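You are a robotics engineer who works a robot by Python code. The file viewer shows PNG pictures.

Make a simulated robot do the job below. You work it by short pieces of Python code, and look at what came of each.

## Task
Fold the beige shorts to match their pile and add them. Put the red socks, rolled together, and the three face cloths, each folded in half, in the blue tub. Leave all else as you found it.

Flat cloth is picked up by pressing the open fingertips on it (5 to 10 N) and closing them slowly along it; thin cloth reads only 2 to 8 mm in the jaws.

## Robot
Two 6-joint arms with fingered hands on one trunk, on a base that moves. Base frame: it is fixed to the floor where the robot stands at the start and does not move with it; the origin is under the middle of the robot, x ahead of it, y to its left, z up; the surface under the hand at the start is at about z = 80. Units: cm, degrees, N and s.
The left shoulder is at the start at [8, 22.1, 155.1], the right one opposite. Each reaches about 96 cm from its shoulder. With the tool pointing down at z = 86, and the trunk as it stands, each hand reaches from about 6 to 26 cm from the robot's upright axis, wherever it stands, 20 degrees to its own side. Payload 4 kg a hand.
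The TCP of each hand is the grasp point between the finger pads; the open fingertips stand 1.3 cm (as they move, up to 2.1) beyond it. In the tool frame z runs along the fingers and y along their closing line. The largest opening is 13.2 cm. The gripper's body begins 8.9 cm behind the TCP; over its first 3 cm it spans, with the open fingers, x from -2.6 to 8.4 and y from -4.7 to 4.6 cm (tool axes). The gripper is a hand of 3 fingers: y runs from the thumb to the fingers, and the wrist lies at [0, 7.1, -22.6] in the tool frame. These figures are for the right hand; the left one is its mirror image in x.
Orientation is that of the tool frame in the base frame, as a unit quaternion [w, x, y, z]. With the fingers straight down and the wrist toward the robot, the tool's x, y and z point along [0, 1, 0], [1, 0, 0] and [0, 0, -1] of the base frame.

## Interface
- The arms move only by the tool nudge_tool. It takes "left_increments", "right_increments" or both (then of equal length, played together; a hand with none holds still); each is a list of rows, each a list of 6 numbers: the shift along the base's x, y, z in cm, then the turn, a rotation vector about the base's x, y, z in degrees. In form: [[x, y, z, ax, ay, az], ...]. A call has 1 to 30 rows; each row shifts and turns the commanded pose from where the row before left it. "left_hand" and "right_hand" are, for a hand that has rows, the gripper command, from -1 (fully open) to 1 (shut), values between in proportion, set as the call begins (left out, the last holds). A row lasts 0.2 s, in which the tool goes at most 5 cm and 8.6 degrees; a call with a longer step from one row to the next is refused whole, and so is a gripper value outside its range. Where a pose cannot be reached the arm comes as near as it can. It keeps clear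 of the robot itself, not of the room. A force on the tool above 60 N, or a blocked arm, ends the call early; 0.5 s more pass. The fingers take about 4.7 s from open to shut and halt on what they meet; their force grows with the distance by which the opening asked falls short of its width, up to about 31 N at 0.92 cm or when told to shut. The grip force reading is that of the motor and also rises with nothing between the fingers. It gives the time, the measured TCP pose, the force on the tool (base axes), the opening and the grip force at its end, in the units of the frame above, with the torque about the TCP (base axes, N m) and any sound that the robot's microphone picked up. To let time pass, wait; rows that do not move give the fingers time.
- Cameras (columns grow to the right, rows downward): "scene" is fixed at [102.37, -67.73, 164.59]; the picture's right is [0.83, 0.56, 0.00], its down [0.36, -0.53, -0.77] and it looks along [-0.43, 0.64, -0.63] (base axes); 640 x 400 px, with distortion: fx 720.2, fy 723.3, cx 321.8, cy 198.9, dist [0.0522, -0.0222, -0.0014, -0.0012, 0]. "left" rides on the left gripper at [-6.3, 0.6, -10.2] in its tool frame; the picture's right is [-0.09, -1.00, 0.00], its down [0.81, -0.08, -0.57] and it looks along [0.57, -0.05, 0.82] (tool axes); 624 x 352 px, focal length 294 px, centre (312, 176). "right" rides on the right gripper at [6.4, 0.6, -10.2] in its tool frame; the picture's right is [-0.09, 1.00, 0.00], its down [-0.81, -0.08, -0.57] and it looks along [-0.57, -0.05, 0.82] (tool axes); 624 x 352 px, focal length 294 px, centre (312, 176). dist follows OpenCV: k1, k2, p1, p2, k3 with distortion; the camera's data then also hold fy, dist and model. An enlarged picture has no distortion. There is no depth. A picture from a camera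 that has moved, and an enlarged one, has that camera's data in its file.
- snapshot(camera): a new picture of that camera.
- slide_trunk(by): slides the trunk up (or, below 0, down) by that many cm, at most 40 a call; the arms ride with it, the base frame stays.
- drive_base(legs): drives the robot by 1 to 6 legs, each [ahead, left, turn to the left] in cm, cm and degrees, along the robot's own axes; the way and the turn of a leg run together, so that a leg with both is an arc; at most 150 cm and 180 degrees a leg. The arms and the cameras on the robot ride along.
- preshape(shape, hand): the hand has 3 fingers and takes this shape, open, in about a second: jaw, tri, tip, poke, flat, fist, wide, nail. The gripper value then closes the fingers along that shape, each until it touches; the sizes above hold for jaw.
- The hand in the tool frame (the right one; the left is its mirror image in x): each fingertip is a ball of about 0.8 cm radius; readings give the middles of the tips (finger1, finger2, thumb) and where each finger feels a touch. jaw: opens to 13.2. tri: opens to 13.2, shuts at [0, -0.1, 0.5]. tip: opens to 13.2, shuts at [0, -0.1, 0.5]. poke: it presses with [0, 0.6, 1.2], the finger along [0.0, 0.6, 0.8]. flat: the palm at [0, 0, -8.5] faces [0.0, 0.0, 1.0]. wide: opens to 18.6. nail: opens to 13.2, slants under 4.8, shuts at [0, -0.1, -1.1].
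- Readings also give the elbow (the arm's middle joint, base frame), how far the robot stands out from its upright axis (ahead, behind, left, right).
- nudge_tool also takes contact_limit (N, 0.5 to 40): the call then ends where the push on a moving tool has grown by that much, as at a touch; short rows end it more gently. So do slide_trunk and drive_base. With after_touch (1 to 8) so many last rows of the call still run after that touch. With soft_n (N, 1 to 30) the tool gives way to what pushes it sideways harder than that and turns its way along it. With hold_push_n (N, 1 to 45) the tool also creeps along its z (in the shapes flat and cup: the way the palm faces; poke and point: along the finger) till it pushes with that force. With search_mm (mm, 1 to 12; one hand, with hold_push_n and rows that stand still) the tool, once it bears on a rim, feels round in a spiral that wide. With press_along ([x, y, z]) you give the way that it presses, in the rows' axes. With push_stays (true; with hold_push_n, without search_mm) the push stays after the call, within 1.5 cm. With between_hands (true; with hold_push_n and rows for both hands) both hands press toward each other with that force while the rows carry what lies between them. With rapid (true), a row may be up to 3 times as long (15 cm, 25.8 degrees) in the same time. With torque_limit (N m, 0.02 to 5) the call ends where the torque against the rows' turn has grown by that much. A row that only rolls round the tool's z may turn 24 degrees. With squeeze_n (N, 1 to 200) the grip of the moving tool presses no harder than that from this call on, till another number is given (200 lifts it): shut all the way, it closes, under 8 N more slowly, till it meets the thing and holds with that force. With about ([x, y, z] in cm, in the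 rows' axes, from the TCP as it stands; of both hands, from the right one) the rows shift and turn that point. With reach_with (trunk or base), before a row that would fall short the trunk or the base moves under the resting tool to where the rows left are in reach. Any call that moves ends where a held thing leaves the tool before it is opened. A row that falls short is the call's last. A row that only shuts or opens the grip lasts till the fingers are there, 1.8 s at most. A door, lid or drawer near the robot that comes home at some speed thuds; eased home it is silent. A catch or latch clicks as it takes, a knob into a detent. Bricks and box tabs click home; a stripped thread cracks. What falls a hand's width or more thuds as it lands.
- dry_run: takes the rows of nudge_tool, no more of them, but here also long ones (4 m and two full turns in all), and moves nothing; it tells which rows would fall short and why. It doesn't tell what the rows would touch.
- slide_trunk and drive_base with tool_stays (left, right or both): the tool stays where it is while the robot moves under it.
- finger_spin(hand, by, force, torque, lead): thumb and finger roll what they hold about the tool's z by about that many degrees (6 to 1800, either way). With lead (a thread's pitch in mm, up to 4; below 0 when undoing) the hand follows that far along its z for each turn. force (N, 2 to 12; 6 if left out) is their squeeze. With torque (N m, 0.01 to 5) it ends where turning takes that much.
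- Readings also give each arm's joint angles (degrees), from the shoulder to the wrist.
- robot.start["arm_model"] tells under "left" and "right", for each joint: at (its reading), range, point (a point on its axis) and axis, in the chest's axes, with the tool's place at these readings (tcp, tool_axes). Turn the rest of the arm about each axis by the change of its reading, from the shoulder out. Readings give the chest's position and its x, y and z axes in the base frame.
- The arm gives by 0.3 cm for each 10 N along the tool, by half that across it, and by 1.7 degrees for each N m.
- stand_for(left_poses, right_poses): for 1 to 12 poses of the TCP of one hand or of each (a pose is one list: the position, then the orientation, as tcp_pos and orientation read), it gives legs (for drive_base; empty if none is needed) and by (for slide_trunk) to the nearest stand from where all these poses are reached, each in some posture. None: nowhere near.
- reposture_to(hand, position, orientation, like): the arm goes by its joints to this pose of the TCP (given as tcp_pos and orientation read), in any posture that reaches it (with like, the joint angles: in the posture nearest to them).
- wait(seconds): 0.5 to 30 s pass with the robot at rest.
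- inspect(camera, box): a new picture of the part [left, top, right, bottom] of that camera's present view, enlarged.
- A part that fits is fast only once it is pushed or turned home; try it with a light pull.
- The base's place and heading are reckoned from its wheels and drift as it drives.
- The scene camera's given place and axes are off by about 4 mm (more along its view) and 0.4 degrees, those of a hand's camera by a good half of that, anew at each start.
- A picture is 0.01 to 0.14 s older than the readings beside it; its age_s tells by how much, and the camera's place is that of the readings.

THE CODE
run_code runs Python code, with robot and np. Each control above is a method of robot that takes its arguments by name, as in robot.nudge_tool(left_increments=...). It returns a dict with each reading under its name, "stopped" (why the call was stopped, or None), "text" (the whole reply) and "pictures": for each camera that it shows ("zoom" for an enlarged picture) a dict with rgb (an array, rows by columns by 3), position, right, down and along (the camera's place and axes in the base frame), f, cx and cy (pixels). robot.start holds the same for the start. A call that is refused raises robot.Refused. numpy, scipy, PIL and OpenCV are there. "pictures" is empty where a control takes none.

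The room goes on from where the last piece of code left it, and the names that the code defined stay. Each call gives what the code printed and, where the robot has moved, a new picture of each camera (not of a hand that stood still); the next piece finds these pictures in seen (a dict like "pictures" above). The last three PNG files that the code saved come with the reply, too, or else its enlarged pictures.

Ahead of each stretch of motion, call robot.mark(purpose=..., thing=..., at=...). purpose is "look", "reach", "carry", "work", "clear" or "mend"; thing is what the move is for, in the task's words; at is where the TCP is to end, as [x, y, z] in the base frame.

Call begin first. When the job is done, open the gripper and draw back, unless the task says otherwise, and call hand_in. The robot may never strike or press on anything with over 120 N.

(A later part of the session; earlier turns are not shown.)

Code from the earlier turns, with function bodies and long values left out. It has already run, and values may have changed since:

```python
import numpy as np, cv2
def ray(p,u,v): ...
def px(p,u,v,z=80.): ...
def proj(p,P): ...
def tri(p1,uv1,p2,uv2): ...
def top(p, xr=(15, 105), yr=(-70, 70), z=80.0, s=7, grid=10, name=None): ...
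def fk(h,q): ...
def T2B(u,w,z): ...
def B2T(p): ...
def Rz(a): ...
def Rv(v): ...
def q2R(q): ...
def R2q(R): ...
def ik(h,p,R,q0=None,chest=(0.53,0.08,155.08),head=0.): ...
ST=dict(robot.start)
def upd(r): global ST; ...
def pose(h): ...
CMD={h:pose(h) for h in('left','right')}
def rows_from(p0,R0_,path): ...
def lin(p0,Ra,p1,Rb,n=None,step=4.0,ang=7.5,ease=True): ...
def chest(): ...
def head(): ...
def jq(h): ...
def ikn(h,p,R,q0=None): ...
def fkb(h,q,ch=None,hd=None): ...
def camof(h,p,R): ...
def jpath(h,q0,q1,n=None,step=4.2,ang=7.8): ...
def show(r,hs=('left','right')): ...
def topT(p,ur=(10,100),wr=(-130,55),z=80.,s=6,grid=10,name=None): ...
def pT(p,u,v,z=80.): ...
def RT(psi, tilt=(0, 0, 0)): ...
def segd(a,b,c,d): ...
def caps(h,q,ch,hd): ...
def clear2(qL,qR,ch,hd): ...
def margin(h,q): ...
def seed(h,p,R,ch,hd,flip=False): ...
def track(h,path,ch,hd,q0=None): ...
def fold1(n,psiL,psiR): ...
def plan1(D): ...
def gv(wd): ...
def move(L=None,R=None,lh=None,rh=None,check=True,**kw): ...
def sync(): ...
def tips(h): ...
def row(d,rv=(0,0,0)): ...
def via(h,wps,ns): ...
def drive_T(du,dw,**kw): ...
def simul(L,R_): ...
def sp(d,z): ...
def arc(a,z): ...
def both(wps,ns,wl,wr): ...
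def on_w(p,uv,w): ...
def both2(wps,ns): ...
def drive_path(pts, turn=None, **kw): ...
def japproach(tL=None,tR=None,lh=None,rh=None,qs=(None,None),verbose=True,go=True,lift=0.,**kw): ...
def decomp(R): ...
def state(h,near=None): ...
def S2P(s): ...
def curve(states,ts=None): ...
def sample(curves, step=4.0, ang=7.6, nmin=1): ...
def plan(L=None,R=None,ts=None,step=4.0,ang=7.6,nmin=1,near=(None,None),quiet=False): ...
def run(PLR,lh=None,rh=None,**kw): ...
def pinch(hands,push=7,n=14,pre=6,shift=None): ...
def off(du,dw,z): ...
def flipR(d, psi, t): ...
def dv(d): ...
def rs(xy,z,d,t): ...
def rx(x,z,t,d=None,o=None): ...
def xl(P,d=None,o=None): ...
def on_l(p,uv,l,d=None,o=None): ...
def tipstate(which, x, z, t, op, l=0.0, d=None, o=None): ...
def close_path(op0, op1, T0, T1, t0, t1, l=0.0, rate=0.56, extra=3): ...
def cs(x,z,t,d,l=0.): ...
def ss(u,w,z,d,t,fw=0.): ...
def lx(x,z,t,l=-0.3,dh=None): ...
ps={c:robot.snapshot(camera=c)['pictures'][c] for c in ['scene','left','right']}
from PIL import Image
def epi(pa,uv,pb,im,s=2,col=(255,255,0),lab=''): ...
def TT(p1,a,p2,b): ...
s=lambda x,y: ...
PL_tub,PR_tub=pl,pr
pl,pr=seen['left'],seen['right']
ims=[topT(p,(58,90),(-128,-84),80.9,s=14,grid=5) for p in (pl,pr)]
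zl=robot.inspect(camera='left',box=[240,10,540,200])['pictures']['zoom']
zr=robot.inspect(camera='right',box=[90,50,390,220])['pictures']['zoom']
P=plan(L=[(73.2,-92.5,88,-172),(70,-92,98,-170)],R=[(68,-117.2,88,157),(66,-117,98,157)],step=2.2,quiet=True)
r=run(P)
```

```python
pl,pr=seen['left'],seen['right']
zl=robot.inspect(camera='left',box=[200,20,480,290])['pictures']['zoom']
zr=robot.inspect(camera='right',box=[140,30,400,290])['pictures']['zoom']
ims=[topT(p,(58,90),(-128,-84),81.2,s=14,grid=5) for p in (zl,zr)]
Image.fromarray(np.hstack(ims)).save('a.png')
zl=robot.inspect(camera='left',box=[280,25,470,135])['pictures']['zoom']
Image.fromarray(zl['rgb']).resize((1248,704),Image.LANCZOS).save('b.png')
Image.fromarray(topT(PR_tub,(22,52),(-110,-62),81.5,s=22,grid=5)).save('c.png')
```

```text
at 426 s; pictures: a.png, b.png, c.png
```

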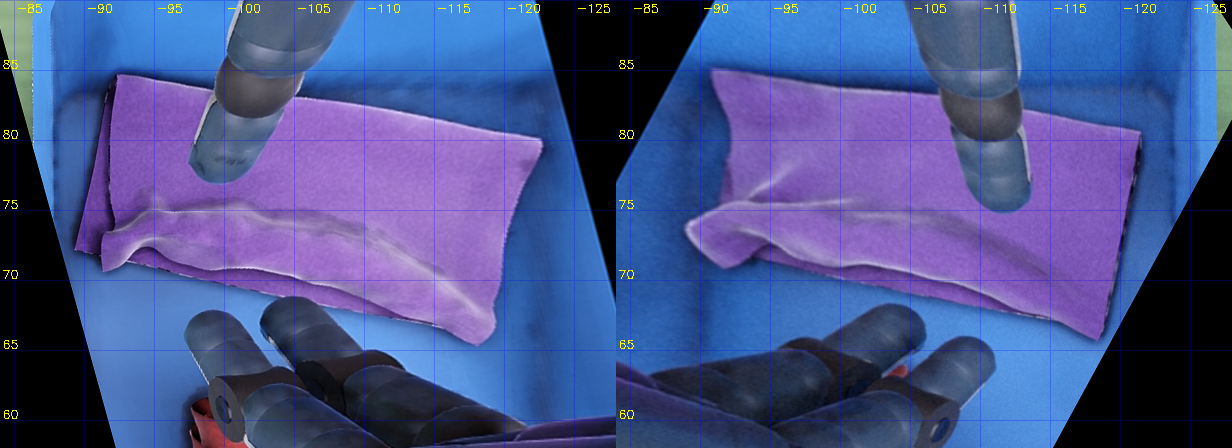

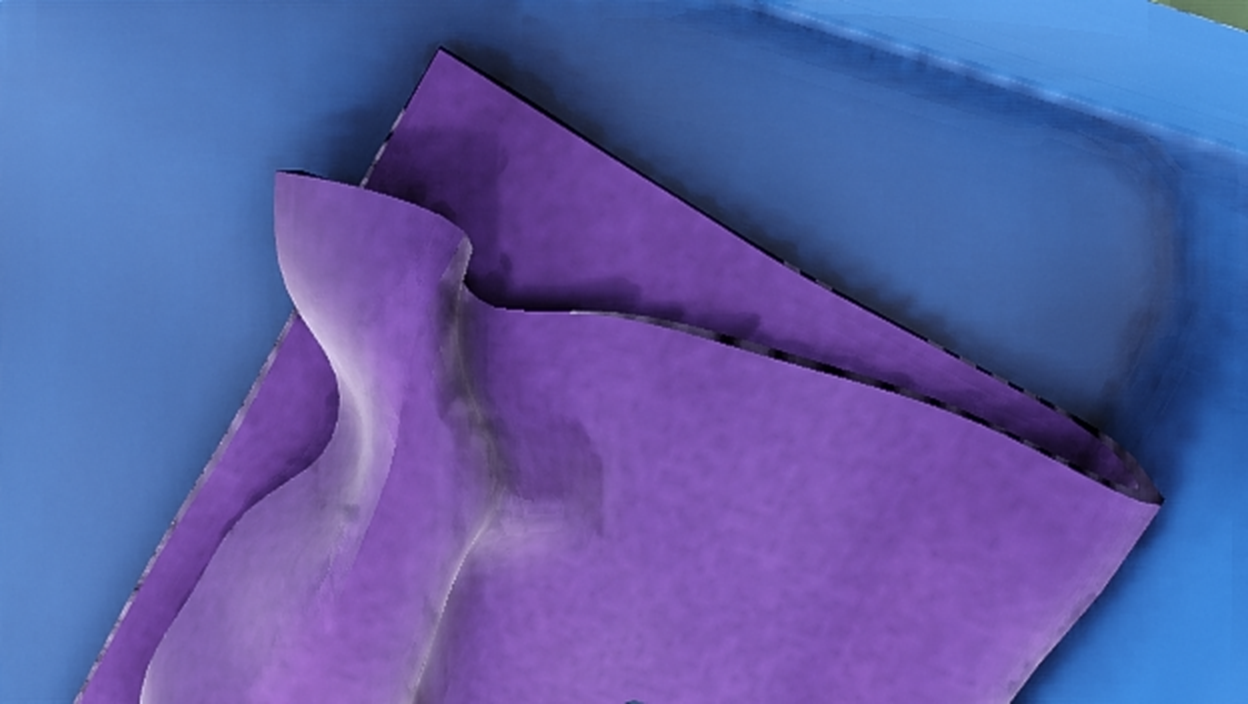

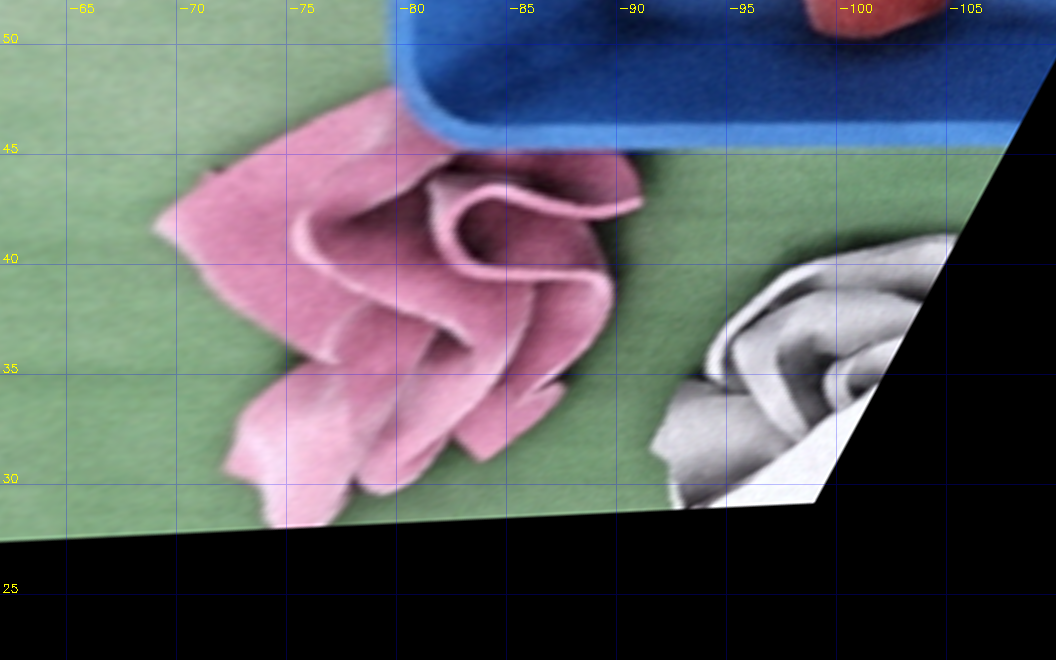

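```python
P=plan(L=[(58,-91,100,-170),(46,-89,99,-172)],R=[(56,-116,100,157),(45,-114.5,99,160)],step=3.2)
robot.mark(purpose='reach',thing='pink face cloth',at=T2B(41,-66,99).tolist())
r=run(P);show(r)
```

```text
left rows 8 err 0.0 at 7 margin 16 end [-34.0, -7.0, 0.0, 131.0, -25.0, -92.0, -147.0] elbow zmin 105 wrist zmin 121 maxdq 6.0
right rows 8 err 0.0 at 7 margin 9 end [-13.0, -15.0, 0.0, 138.0, -21.0, -88.0, -153.0] elbow zmin 105 wrist zmin 121 maxdq 5.0
clr [9, 9, 9, 9, 9, 9, 10, 10] 10
t 428.5 stopped: None
  left T [ 46.15 -88.93  99.08] B [71.37, -70.32, 99.08] F [-0.4, 0.1, 0.1] w 3.55 g 0.2 q [-34.1, -7.0, 0.0, 131.5, -25.7, -92.6, -146.6]
  right T [  45.06 -114.5    98.96] B [78.24, -94.97, 98.96] F [-0.1, 0.0, 0.4] w 3.6 g 0.1 q [-13.5, -15.4, 0.0, 138.7, -20.9, -88.6, -152.8]
  base [35.53, -89.19, 18.0] chest [36.04, -88.83, 143.12]
at 428 s; pictures: scene, right, left
```

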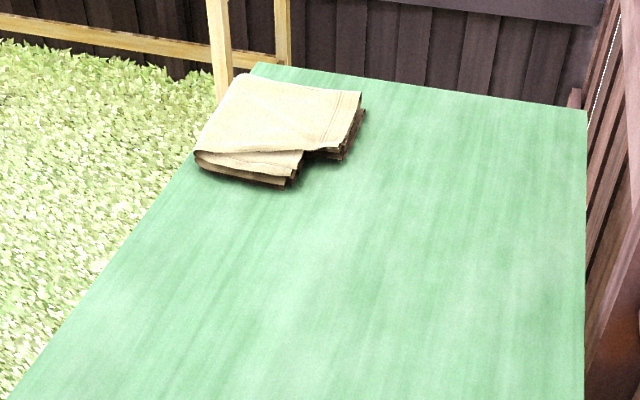

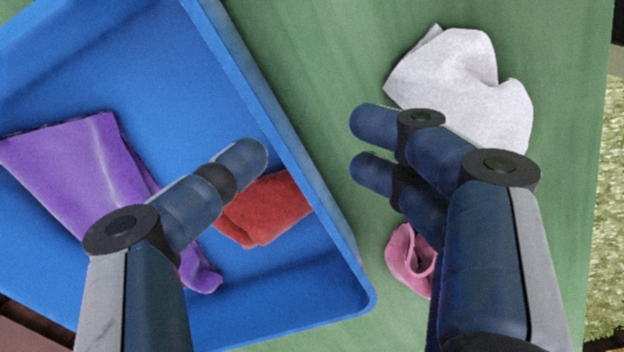

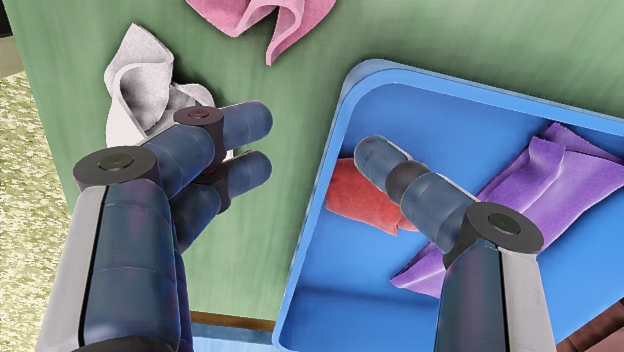

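```python
W1l,W1r=seen['left'],seen['right']
W1zl=robot.inspect(camera='left',box=[80,0,340,160])['pictures']['zoom']
W1zr=robot.inspect(camera='right',box=[340,10,580,165])['pictures']['zoom']
Image.fromarray(W1zl['rgb']).resize((1248,704),Image.LANCZOS).save('a.png')
Image.fromarray(W1zr['rgb']).resize((1248,704),Image.LANCZOS).save('b.png')
r=drive_T(-5,26);show(r);print(B2T(chest()))
```

```text
t 430.8 stopped: None
  left T [ 41.03 -63.25  99.05] B [58.57, -47.47, 99.05] F [1.4, 0.7, -0.1] w 3.55 g 0.0 q [-34.0, -7.1, 0.0, 131.6, -25.5, -92.6, -146.5]
  right T [ 40.02 -88.8   99.03] B [65.5, -72.09, 99.03] F [-0.4, -0.4, 0.2] w 3.6 g 0.0 q [-13.5, -15.3, 0.0, 138.7, -20.9, -88.6, -152.9]
  base [22.95, -66.05, 18.1] chest [23.23, -65.89, 143.12]
[  1.73191311 -69.84357864 143.12      ]
at 431 s; pictures: scene, right, left, a.png, b.png
```

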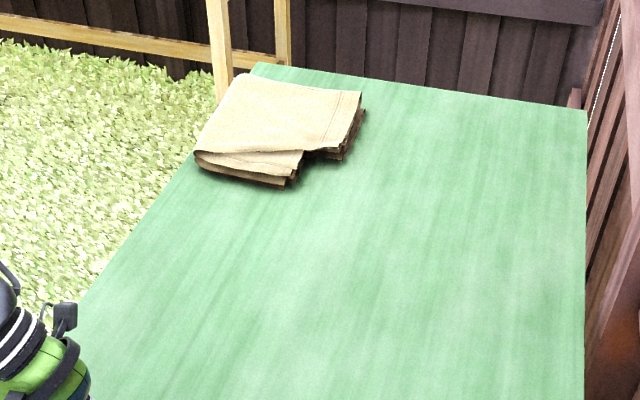

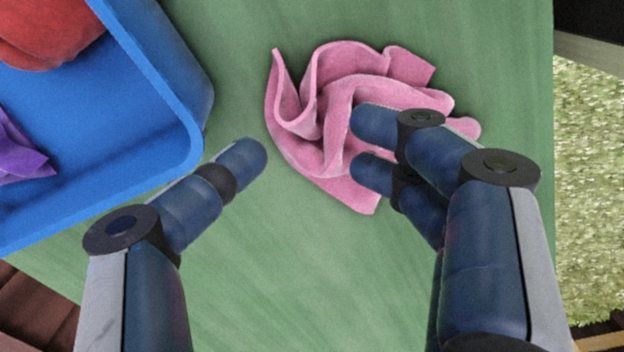

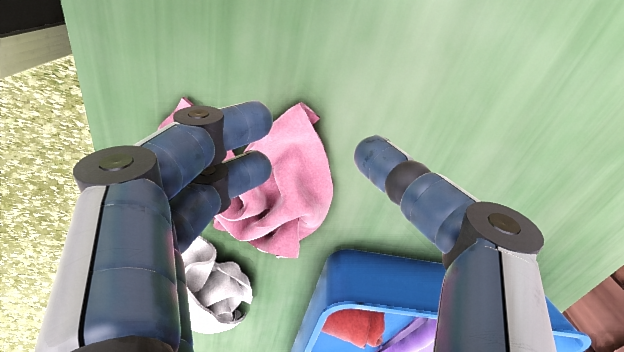

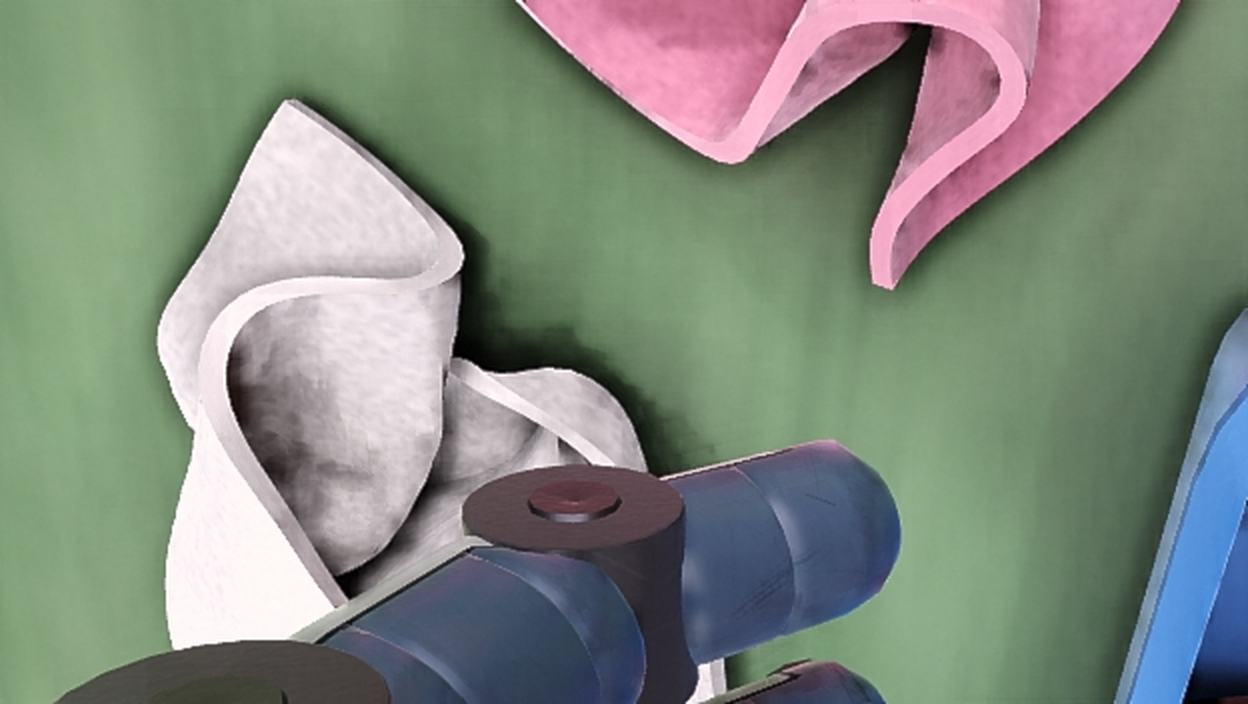

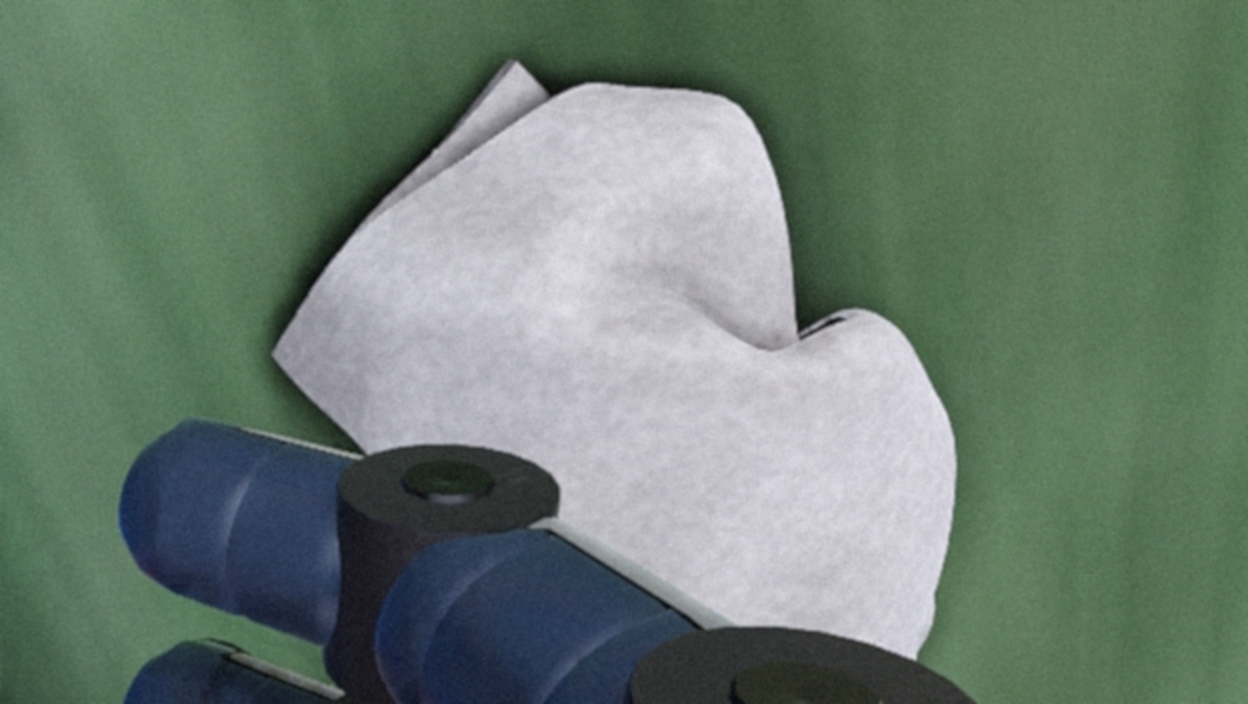

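```python
pl,pr=seen['left'],seen['right']
P2l,P2r=pl,pr
zl=robot.inspect(camera='left',box=[160,85,350,265])['pictures']['zoom']
zl2=robot.inspect(camera='left',box=[265,90,345,140])['pictures']['zoom']
zr=robot.inspect(camera='right',box=[250,25,490,220])['pictures']['zoom']
Image.fromarray(zl['rgb']).resize((1248,704),Image.LANCZOS).save('a.png')
Image.fromarray(zl2['rgb']).save('b.png')
Image.fromarray(zr['rgb']).resize((1248,704),Image.LANCZOS).save('c.png')
```

```text
at 431 s; pictures: a.png, b.png, c.png
```

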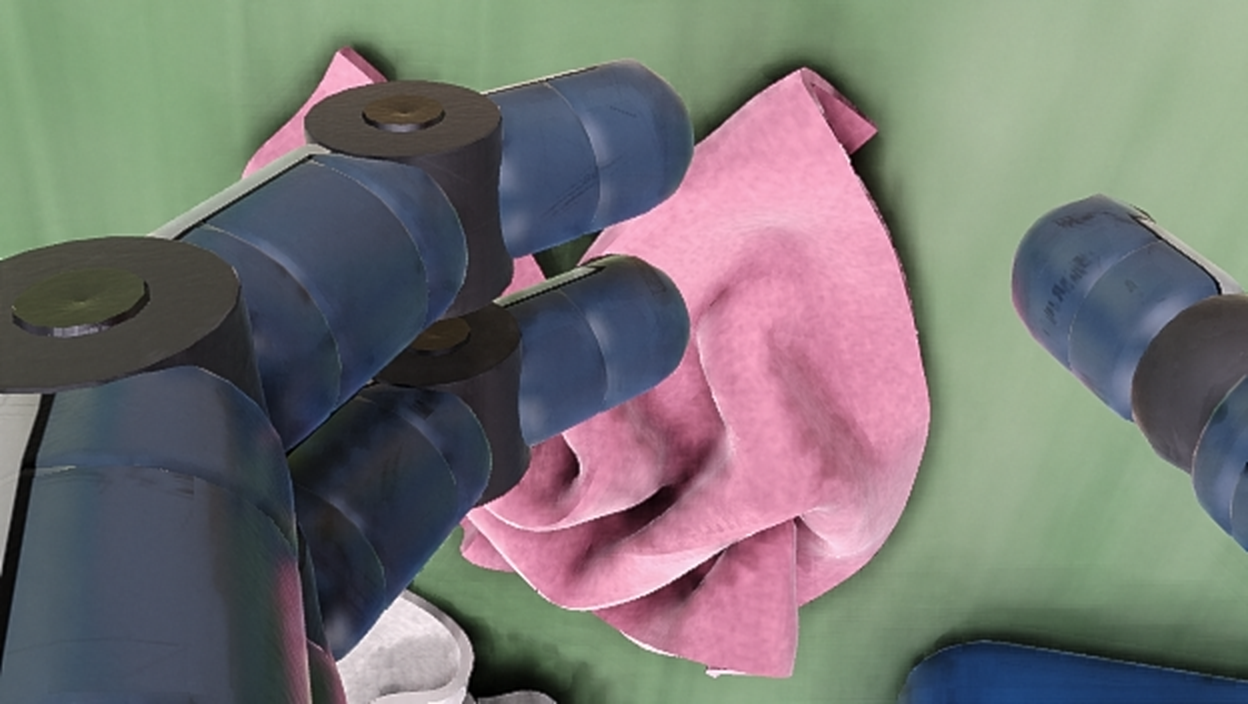

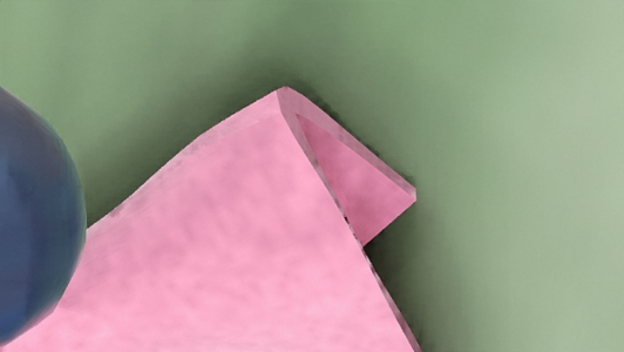

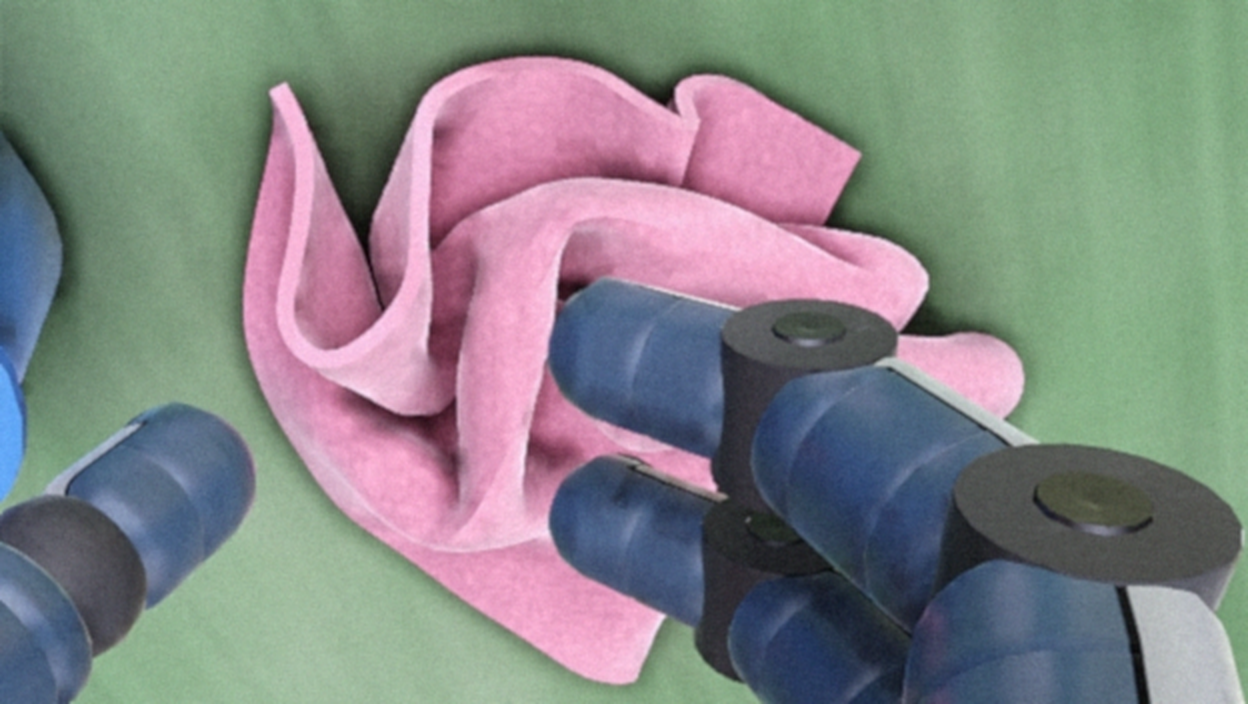

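```python
print('P1',TT(zl,(793/2,677/2),zr,(280/2,86/2)))
print('P1 (older view)',TT(W1zl,(884/2,288/2),zr,(280/2,86/2)),TT(W1zl,(884/2,288/2),PR_tub,proj(PR_tub,T2B(42.8,-91.1,81.5))))
print('U-turn',TT(zl,(795/2,520/2),zr,(320/2,360/2)))
for z in (80.5,81,82): print('P2',pT(zr,860/2,155/2,z),'edgeA',pT(zr,725/2,77/2,z),pT(zr,685/2,85/2,z),'edgeB',pT(zr,825/2,222/2,z))
for z in (82,83,84,85): print(z,'top edge',[pT(zr,x/2,y/2,z).tolist() for x,y in [(280,86),(302,150),(300,220),(285,310),(320,360)]],'lower edge',[pT(zr,x/2,y/2,z).tolist() for x,y in [(265,150),(248,240)]])
```

```text
P1 (array([ 44.2, -90.8,  80.9]), np.float64(2.57))
P1 (older view) (array([ 42.6, -90.7,  81.2]), np.float64(0.45)) (array([ 42.4, -90.7,  80.9]), np.float64(0.09))
U-turn (array([ 44.7, -83.7,  80.7]), np.float64(1.56))
P2 [ 30.  -82.8  80.5] edgeA [ 32.7 -86.2  80.5] [ 33.6 -86.4  80.5] edgeB [ 31.2 -81.4  80.5]
P2 [ 30.1 -83.   81. ] edgeA [ 32.7 -86.3  81. ] [ 33.7 -86.5  81. ] edgeB [ 31.3 -81.6  81. ]
P2 [ 30.4 -83.4  82. ] edgeA [ 32.9 -86.6  82. ] [ 33.8 -86.8  82. ] edgeB [ 31.5 -82.1  82. ]
82 top edge [[42.6, -91.0, 82.0], [42.9, -89.4, 82.0], [43.8, -87.9, 82.0], [45.3, -85.9, 82.0], [45.2, -84.2, 82.0]] lower edge [[43.7, -89.8, 82.0], [45.2, -88.0, 82.0]]
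83 top edge [[42.5, -91.1, 83.0], [42.7, -89.6, 83.0], [43.5, -88.2, 83.0], [45.0, -86.3, 83.0], [44.9, -84.6, 83.0]] lower edge [[43.5, -90.0, 83.0], [45.0, -88.3, 83.0]]
84 top edge [[42.3, -91.2, 84.0], [42.5, -89.8, 84.0], [43.3, -88.4, 84.0], [44.7, -86.6, 84.0], [44.6, -85.0, 84.0]] lower edge [[43.3, -90.2, 84.0], [44.7, -88.5, 84.0]]
85 top edge [[42.1, -91.4, 85.0], [42.3, -90.0, 85.0], [43.1, -88.6, 85.0], [44.4, -86.9, 85.0], [44.3, -85.4, 85.0]] lower edge [[43.0, -90.3, 85.0], [44.4, -88.8, 85.0]]
at 431 s; pictures: none, as the robot has not moved
```

```python
def curve3(pa,A,pb,B):
    A=np.array(A,float);B=np.array(B,float)
    Bd=np.vstack([np.linspace(B[i],B[i+1],12) for i in range(len(B)-1)])
    out=[];j0=0
    for a in A:
        es=[tri(pa,a,pb,b) for b in Bd[j0:]]
        e=np.array([x[1] for x in es]); 
        loc=[k for k in range(len(e)) if (k==0 or e[k]<=e[k-1]) and (k==len(e)-1 or e[k]<=e[k+1]) and e[k]<0.7]
        out.append([(B2T(es[k][0]).round(1).tolist(),round(e[k],2)) for k in loc])
    return out
A=np.array([(280,86),(293,115),(302,150),(302,190),(298,230),(288,280),(286,320),(305,352),(335,358),(385,325),(415,260),(425,180),(428,105)])/2
B=np.array([(884,288),(882,245),(895,210),(940,170),(990,130),(1015,90),(1005,50),(960,18),(880,10),(815,30),(780,80),(735,155)])/2
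for a,o in zip(A,curve3(zr,A,W1zl,B)): print(a*2,o)
```

```text
[280.  86.] [([42.6, -90.7, 81.2], np.float64(0.45))]
[293. 115.] [([42.6, -90.3, 82.4], np.float64(0.09)), ([42.5, -89.9, 81.3], np.float64(0.68))]
[302. 150.] [([42.6, -89.7, 83.6], np.float64(0.01)), ([42.6, -89.5, 82.8], np.float64(0.39)), ([43.3, -88.7, 78.9], np.float64(0.56)), ([44.0, -88.1, 75.6], np.float64(0.37)), ([44.0, -88.1, 75.6], np.float64(0.37)), ([44.5, -87.6, 72.9], np.float64(0.58))]
[302. 190.] [([42.7, -89.2, 85.1], np.float64(0.01)), ([42.7, -89.0, 84.5], np.float64(0.31)), ([43.4, -88.2, 81.1], np.float64(0.47)), ([44.0, -87.7, 78.3], np.float64(0.28)), ([44.0, -87.7, 78.3], np.float64(0.28)), ([44.5, -87.1, 76.0], np.float64(0.47))]
[298. 230.] [([42.8, -88.9, 86.7], np.float64(0.02)), ([42.8, -88.6, 86.1], np.float64(0.33)), ([43.5, -87.9, 83.1], np.float64(0.48)), ([44.1, -87.3, 80.7], np.float64(0.31)), ([44.1, -87.3, 80.7], np.float64(0.31)), ([44.5, -86.8, 78.8], np.float64(0.48))]
[288. 280.] [([43.0, -88.5, 88.6], np.float64(0.01)), ([43.0, -88.2, 87.9], np.float64(0.46)), ([43.7, -87.5, 85.4], np.float64(0.6)), ([44.3, -86.9, 83.4], np.float64(0.46)), ([44.3, -86.9, 83.4], np.float64(0.46)), ([44.6, -86.4, 81.9], np.float64(0.63))]
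[286. 320.] [([43.1, -88.2, 89.8], np.float64(0.01)), ([43.1, -87.9, 89.2], np.float64(0.43)), ([43.7, -87.2, 87.0], np.float64(0.56)), ([44.3, -86.6, 85.3], np.float64(0.43)), ([44.3, -86.6, 85.3], np.float64(0.43)), ([44.6, -86.2, 84.0], np.float64(0.58))]
[305. 352.] [([43.0, -87.6, 90.1], np.float64(0.01)), ([43.0, -87.6, 90.1], np.float64(0.01)), ([43.6, -86.8, 88.1], np.float64(0.09)), ([43.9, -86.5, 87.1], np.float64(0.01)), ([44.3, -86.0, 85.9], np.float64(0.0)), ([44.4, -85.8, 85.3], np.float64(0.05)), ([44.3, -85.5, 84.8], np.float64(0.58))]
[335. 358.] [([42.8, -87.4, 90.2], np.float64(0.58)), ([42.9, -87.1, 89.5], np.float64(0.42)), ([42.9, -87.1, 89.5], np.float64(0.42)), ([43.3, -86.6, 88.2], np.float64(0.55)), ([44.1, -85.6, 85.5], np.float64(0.68)), ([44.0, -85.3, 84.9], np.float64(0.18)), ([44.0, -85.3, 85.0], np.float64(0.02)), ([43.6, -85.2, 85.3], np.float64(0.65))]
[385. 325.] [([43.0, -85.1, 83.4], np.float64(0.52)), ([42.6, -85.2, 84.1], np.float64(0.04)), ([42.2, -85.4, 85.0], np.float64(0.5)), ([41.2, -87.1, 89.8], np.float64(0.68))]
[415. 260.] [([41.6, -85.6, 81.6], np.float64(0.04)), ([41.6, -85.6, 81.8], np.float64(0.01)), ([40.8, -86.7, 85.5], np.float64(0.47)), ([40.6, -87.5, 87.7], np.float64(0.28))]
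[425. 180.] [([41.1, -86.1, 76.6], np.float64(0.07)), ([41.0, -86.1, 76.9], np.float64(0.0)), ([40.2, -87.3, 81.9], np.float64(0.53)), ([40.0, -88.1, 84.7], np.float64(0.31))]
[428. 105.] [([40.6, -86.7, 70.3], np.float64(0.02)), ([40.5, -86.7, 70.7], np.float64(0.13)), ([39.4, -88.8, 81.6], np.float64(0.49))]
at 431 s; pictures: none, as the robot has not moved
```

```python
print(TT(zl,(710/2,675/2),zr,(280/2,86/2)),TT(zl,(710/2,675/2),W1zl,(884/2,288/2)))
for uv in [(750,677),(793,677),(796,620),(797,560),(795,520)]:
    print(uv,curve3(zl,[np.array(uv)/2],zr,A), curve3(zl,[np.array(uv)/2],W1zl,B))
z=robot.inspect(camera='left',box=[235,200,335,265])['pictures']['zoom']
Image.fromarray(z['rgb']).resize((1248,704),Image.LANCZOS).save('a.png')
z=robot.inspect(camera='right',box=[255,35,345,150])['pictures']['zoom']
Image.fromarray(z['rgb']).resize((1248,704),Image.LANCZOS).save('b.png')
```

```text
(array([ 42.5, -90.9,  81.6]), np.float64(0.35)) (array([ 42.4, -90.4,  81.9]), np.float64(0.15))
(750, 677) [[([43.4, -88.8, 83.0], np.float64(0.45)), ([43.5, -88.2, 83.6], np.float64(0.0)), ([43.5, -88.1, 83.6], np.float64(0.05)), ([43.4, -85.6, 85.8], np.float64(0.54)), ([43.2, -85.6, 85.7], np.float64(0.03))]] [[([43.4, -87.5, 84.1], np.float64(0.09)), ([43.4, -87.4, 84.2], np.float64(0.01)), ([43.2, -85.0, 86.2], np.float64(0.27)), ([43.1, -85.0, 86.2], np.float64(0.05))]]
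(793, 677) [[([44.6, -87.2, 84.0], np.float64(0.54)), ([44.7, -86.5, 84.7], np.float64(0.05)), ([44.7, -86.5, 84.7], np.float64(0.05)), ([44.5, -85.8, 85.3], np.float64(0.11))]] [[([44.4, -86.5, 84.7], np.float64(0.61)), ([44.5, -85.8, 85.3], np.float64(0.18)), ([44.5, -85.8, 85.3], np.float64(0.18)), ([44.3, -85.2, 85.8], np.float64(0.34))]]
(796, 620) [[([44.7, -86.8, 82.0], np.float64(0.01)), ([44.8, -86.7, 82.1], np.float64(0.08)), ([44.7, -85.2, 83.5], np.float64(0.5)), ([44.4, -84.9, 83.8], np.float64(0.02)), ([44.3, -84.8, 83.8], np.float64(0.14))]] [[([44.5, -86.1, 82.6], np.float64(0.27)), ([44.5, -86.1, 82.6], np.float64(0.27)), ([44.3, -85.5, 83.3], np.float64(0.45))]]
(797, 560) [[([44.5, -87.7, 78.1], np.float64(0.62)), ([44.7, -87.0, 79.0], np.float64(0.02)), ([44.7, -87.0, 79.0], np.float64(0.02)), ([44.5, -84.1, 82.0], np.float64(0.56)), ([44.2, -84.2, 81.8], np.float64(0.04))]] [[([44.5, -86.5, 79.4], np.float64(0.3)), ([44.5, -86.5, 79.4], np.float64(0.3)), ([44.2, -85.8, 80.2], np.float64(0.5))]]
(795, 520) [[([44.5, -88.2, 75.5], np.float64(0.53)), ([44.6, -87.4, 76.5], np.float64(0.02)), ([44.6, -87.4, 76.5], np.float64(0.02)), ([44.7, -86.6, 77.4], np.float64(0.59)), ([44.0, -83.7, 80.4], np.float64(0.04)), ([43.7, -83.8, 80.3], np.float64(0.58))]] [[([44.4, -86.9, 77.0], np.float64(0.23)), ([44.4, -86.9, 77.0], np.float64(0.23)), ([44.1, -86.0, 78.0], np.float64(0.44))]]
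at 431 s; pictures: a.png, b.png
```

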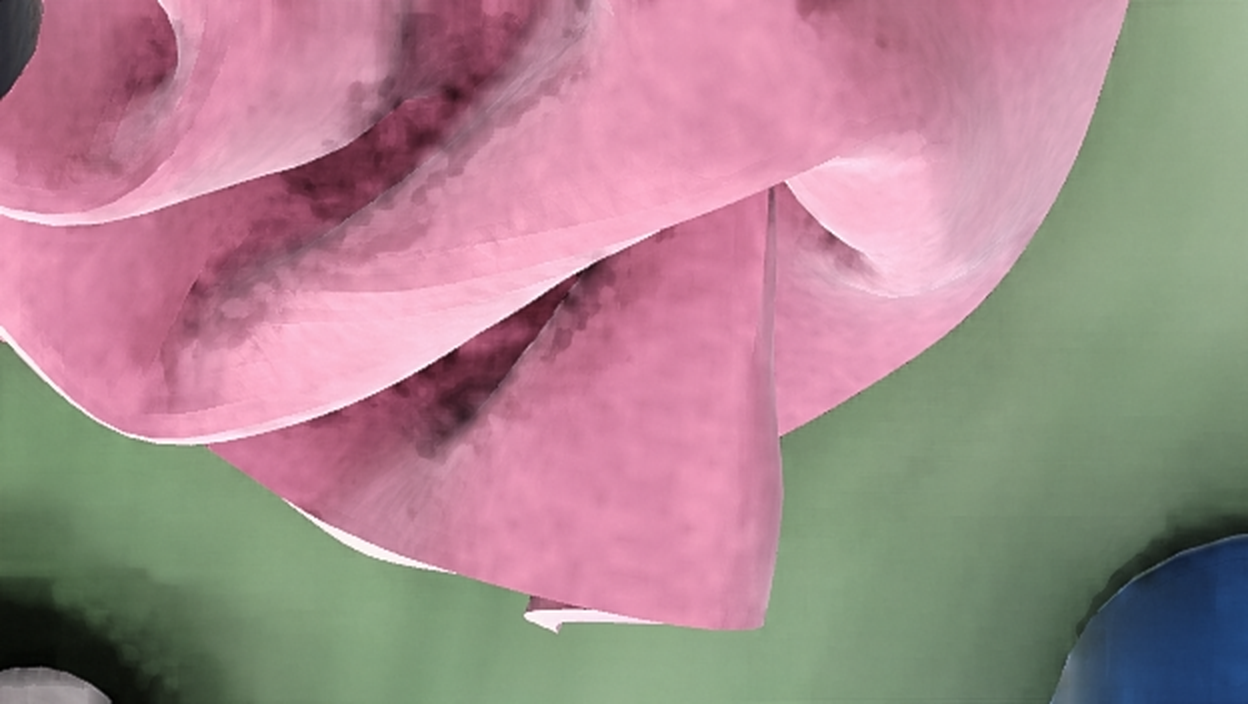

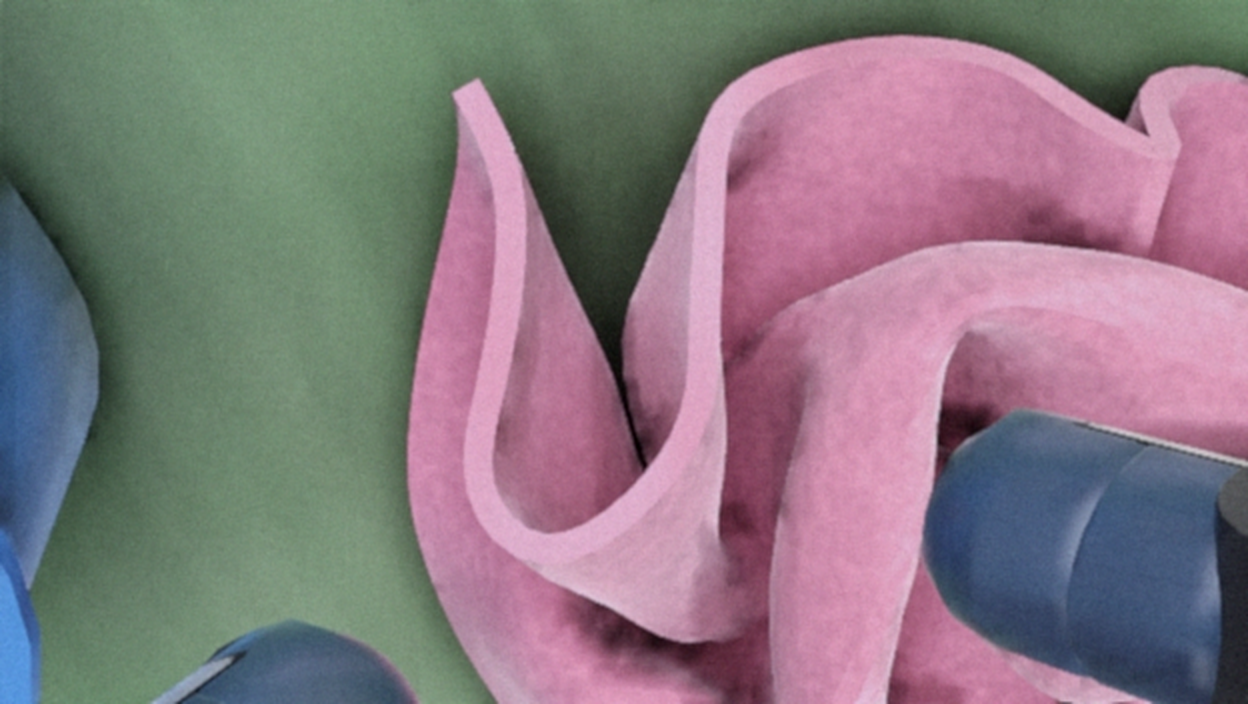

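```python
z=robot.inspect(camera='left',box=[140,85,230,140])['pictures']['zoom']
Image.fromarray(z['rgb']).save('a.png')
im=Image.fromarray(ps['left']['rgb'][40:195,30:210]).resize((1080,930),Image.LANCZOS);im.save('b.png')
Image.fromarray(topT(ps['left'],(22,52),(-96,-62),81,s=26,grid=5)).save('c.png')
print(TT(z,(300,85),ps['left'],(65,54)))
print(pT(pl,184,97,80.5),pT(ps['left'],65,54,80.5))
```

```text
(array([ 29.6, -70. ,  81.5]), np.float64(0.29))
[ 29.4 -70.2  80.5] [ 28.9 -70.7  80.5]
at 431 s; pictures: a.png, b.png, c.png
```

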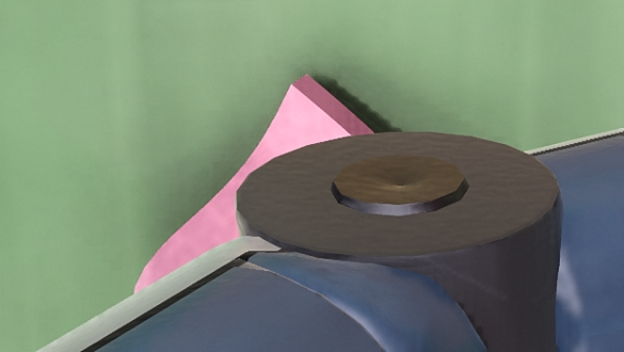

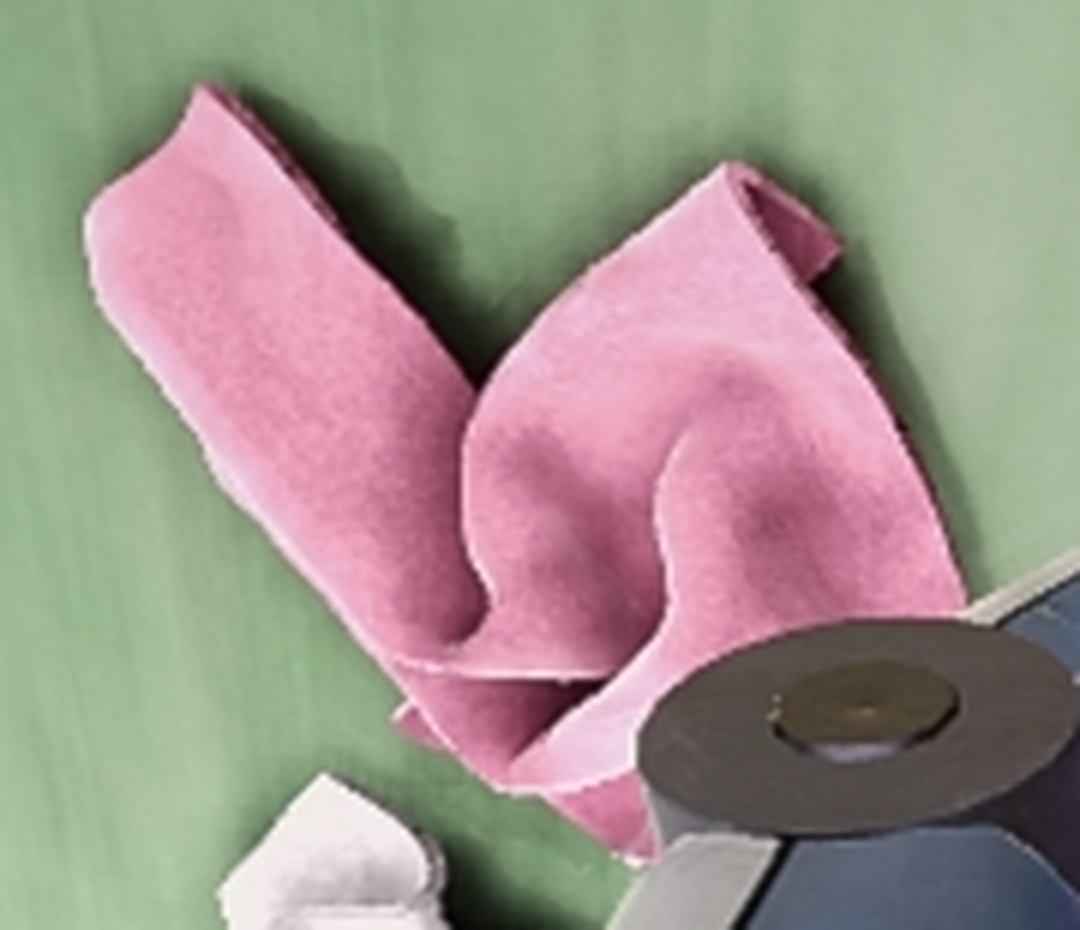

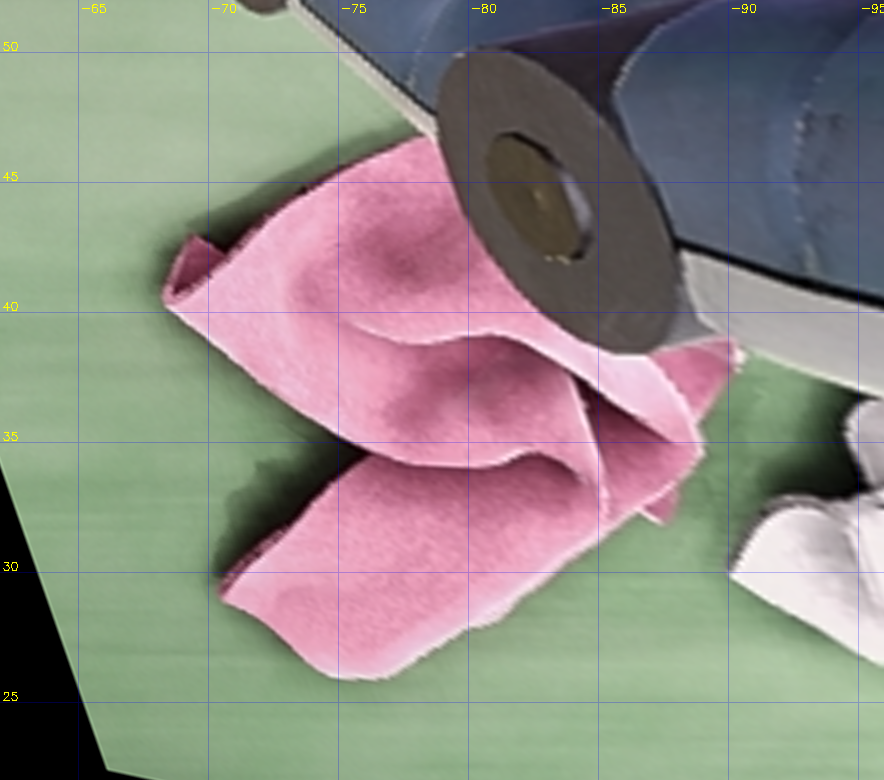

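```python
for z in (80.6,81.5,82.5):
    print(z,[pT(zl,x/2,y/2,z).tolist() for x,y in [(803,70),(875,131),(850,155),(885,215),(910,290),(928,390),(910,490),(740,275),(700,335)]])
print([curve3(zl,[np.array(uv)/2],zr,np.array([(630,683),(520,625),(410,555),(320,485),(260,380),(245,290)])/2) for uv in [(850,155),(885,215),(910,290),(928,390)]])
print('tub rim',pT(pl,305,335,89.5),pT(pl,330,303,89.5),pT(pr,203,150,89.5),pT(pr,130,50,89.5),pT(pr,100,212,89.5))
```

```text
80.6 [[40.9, -68.0, 80.6], [43.1, -69.2, 80.6], [42.7, -70.1, 80.6], [44.0, -71.6, 80.6], [45.4, -73.8, 80.6], [46.8, -77.2, 80.6], [47.4, -81.3, 80.6], [40.4, -74.5, 80.6], [39.6, -76.8, 80.6]]
81.5 [[40.9, -67.7, 81.5], [43.0, -68.9, 81.5], [42.6, -69.7, 81.5], [43.9, -71.2, 81.5], [45.2, -73.3, 81.5], [46.6, -76.6, 81.5], [47.1, -80.6, 81.5], [40.4, -73.9, 81.5], [39.6, -76.2, 81.5]]
82.5 [[40.8, -67.3, 82.5], [42.9, -68.4, 82.5], [42.5, -69.2, 82.5], [43.7, -70.6, 82.5], [45.0, -72.7, 82.5], [46.4, -75.9, 82.5], [46.9, -79.7, 82.5], [40.4, -73.3, 82.5], [39.6, -75.5, 82.5]]
[[[([42.6, -69.9, 80.9], np.float64(0.05))]], [[([44.1, -71.8, 80.3], np.float64(0.01)), ([44.1, -71.8, 80.3], np.float64(0.01))]], [[([45.5, -74.3, 79.9], np.float64(0.1))]], [[([46.3, -76.7, 81.3], np.float64(0.69)), ([47.0, -77.6, 80.0], np.float64(0.02)), ([49.3, -83.9, 71.2], np.float64(0.19))]]]
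tub rim [ 47.7 -95.6  89.5] [ 49.  -87.7  89.5] [ 49.8 -87.9  89.5] [ 49.5 -95.8  89.5] [ 62.  -86.7  89.5]
at 431 s; pictures: none, as the robot has not moved
```

```python
P=plan(L=[(42.8,-71,91,-160),(43.8,-74.6,84.5,-155)],R=[(42,-96,100,155),(43,-101,100,150)],step=2.5)
robot.mark(purpose='reach',thing='pink face cloth',at=T2B(43.8,-74.7,81.7).tolist())
r=run(P,lh=gv(2.7));show(r)
```

```text
left rows 8 err 0.0 at 3 margin 20 end [-47.0, 4.0, 0.0, 94.0, -38.0, -85.0, -109.0] elbow zmin 105 wrist zmin 107 maxdq 5.0
right rows 8 err 0.0 at 6 margin 7 end [11.0, -9.0, 0.0, 134.0, -12.0, -88.0, -165.0] elbow zmin 106 wrist zmin 122 maxdq 4.0
clr [9, 9, 9, 9, 9, 10, 10, 11] 11
t 433.1 stopped: None
  left T [ 43.72 -74.8   84.48] B [64.7, -57.63, 84.48] F [0.0, 1.0, 0.3] w 2.65 g 0.0 q [-47.4, 3.9, 0.0, 94.3, -38.1, -85.2, -109.0]
  right T [  42.96 -101.21   99.99] B [72.13, -82.98, 99.99] F [-0.7, 0.0, 0.6] w 3.6 g 0.1 q [11.7, -9.0, 0.0, 135.3, -11.5, -87.8, -165.4]
  base [22.95, -66.06, 18.1] chest [23.35, -66.09, 143.12]
at 433 s; pictures: scene, right, left
```

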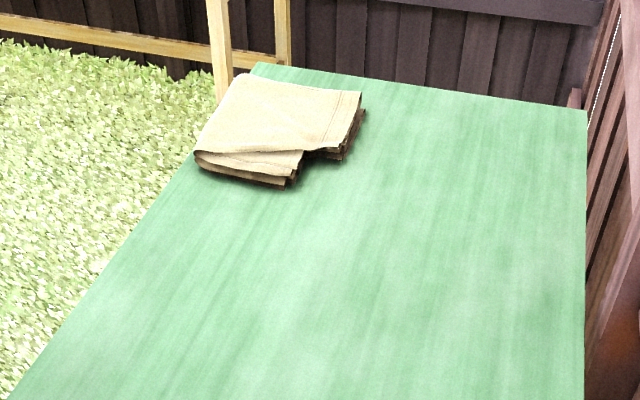

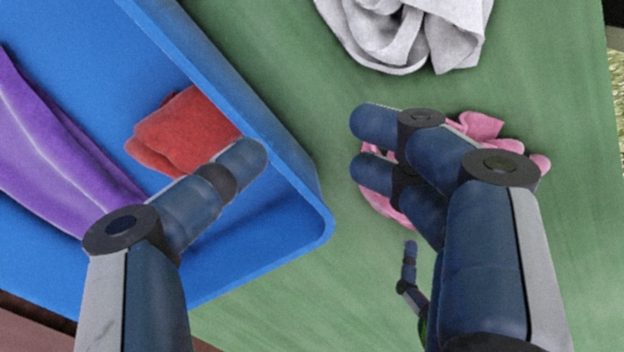

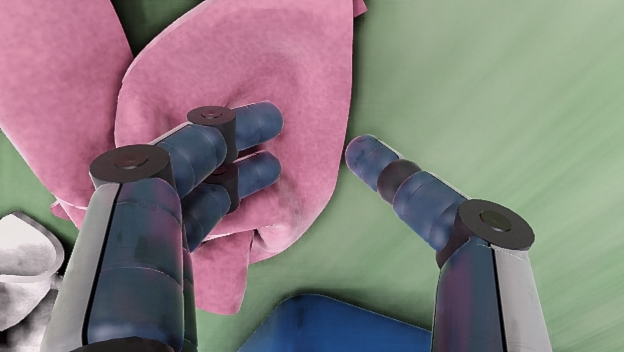

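```python
W2r=seen['right']; W2zr=robot.inspect(camera='right',box=[300,0,520,90])['pictures']['zoom']
Image.fromarray(W2zr['rgb']).save('a.png')
pl=seen['left'];print([pT(pl,*uv,80.6).tolist() for uv in [(352,20),(352,70),(350,110),(340,170)]],[B2T(t).round(1).tolist() for t in tips('left')])
P=plan(L=[(43.6,-74.8,82.3,-155)],step=1.1,quiet=True);r=run(P)
r=pinch(['left'],push=6,n=9,pre=4);show(r,('left',));print(ST['left_fingertips'])
```

```text
[[42.9, -69.9, 80.6], [44.1, -71.6, 80.6], [45.1, -73.3, 80.6], [46.7, -76.6, 80.6]] [[41.3, -74.6, 84.0], [42.3, -76.8, 83.9], [45.8, -73.9, 84.1]]
pressed at {'left': 81.77} [[0.2, 1.1, 2.0]]
t 438.4 stopped: None
  left T [ 43.71 -74.76  81.69] B [64.67, -57.6, 81.69] F [-0.7, 1.3, 6.2] w 0.0 g 31.1 q [-47.2, 3.6, 0.0, 90.0, -38.3, -81.2, -106.0]
  base [22.95, -66.06, 18.1] chest [23.32, -66.1, 143.13]
[[-1.21, 0.53, 0.53], [1.22, 0.59, 0.48], [0.0, -0.63, 0.41]]
at 438 s; pictures: scene, left, a.png
```

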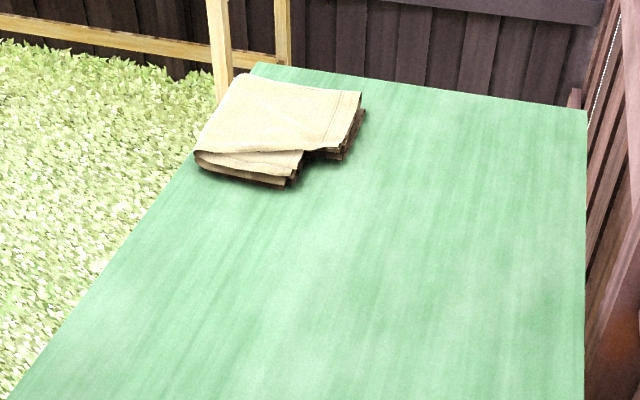

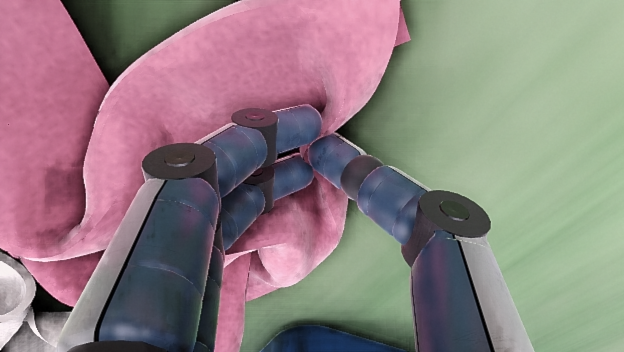

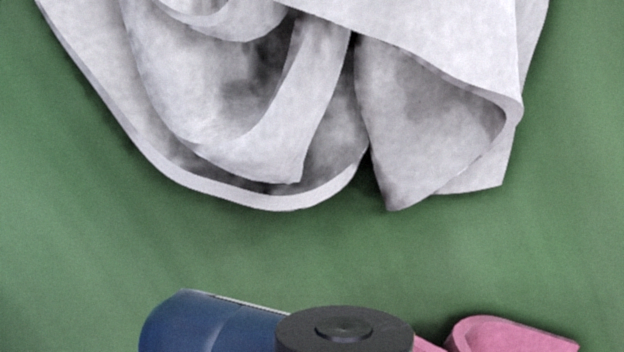

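```python
robot.mark(purpose='work',thing='pink face cloth',at=T2B(44.5,-73.5,86).tolist())
P=plan(L=[(44.3,-74,86,-155)],step=1.1,quiet=True);r=run(P);show(r,('left',));print(ST['left_fingertips'])
```

```text
t 439.9 stopped: None
  left T [ 44.28 -74.04  85.77] B [64.99, -56.73, 85.77] F [0.3, 1.2, -0.6] w 0.0 g 30.8 q [-45.9, 3.6, 0.0, 96.9, -37.6, -86.1, -110.9]
  base [22.95, -66.06, 18.1] chest [23.36, -66.09, 143.12]
[[-1.21, 0.53, 0.53], [1.22, 0.59, 0.48], [0.0, -0.63, 0.41]]
at 440 s; pictures: scene, left
```

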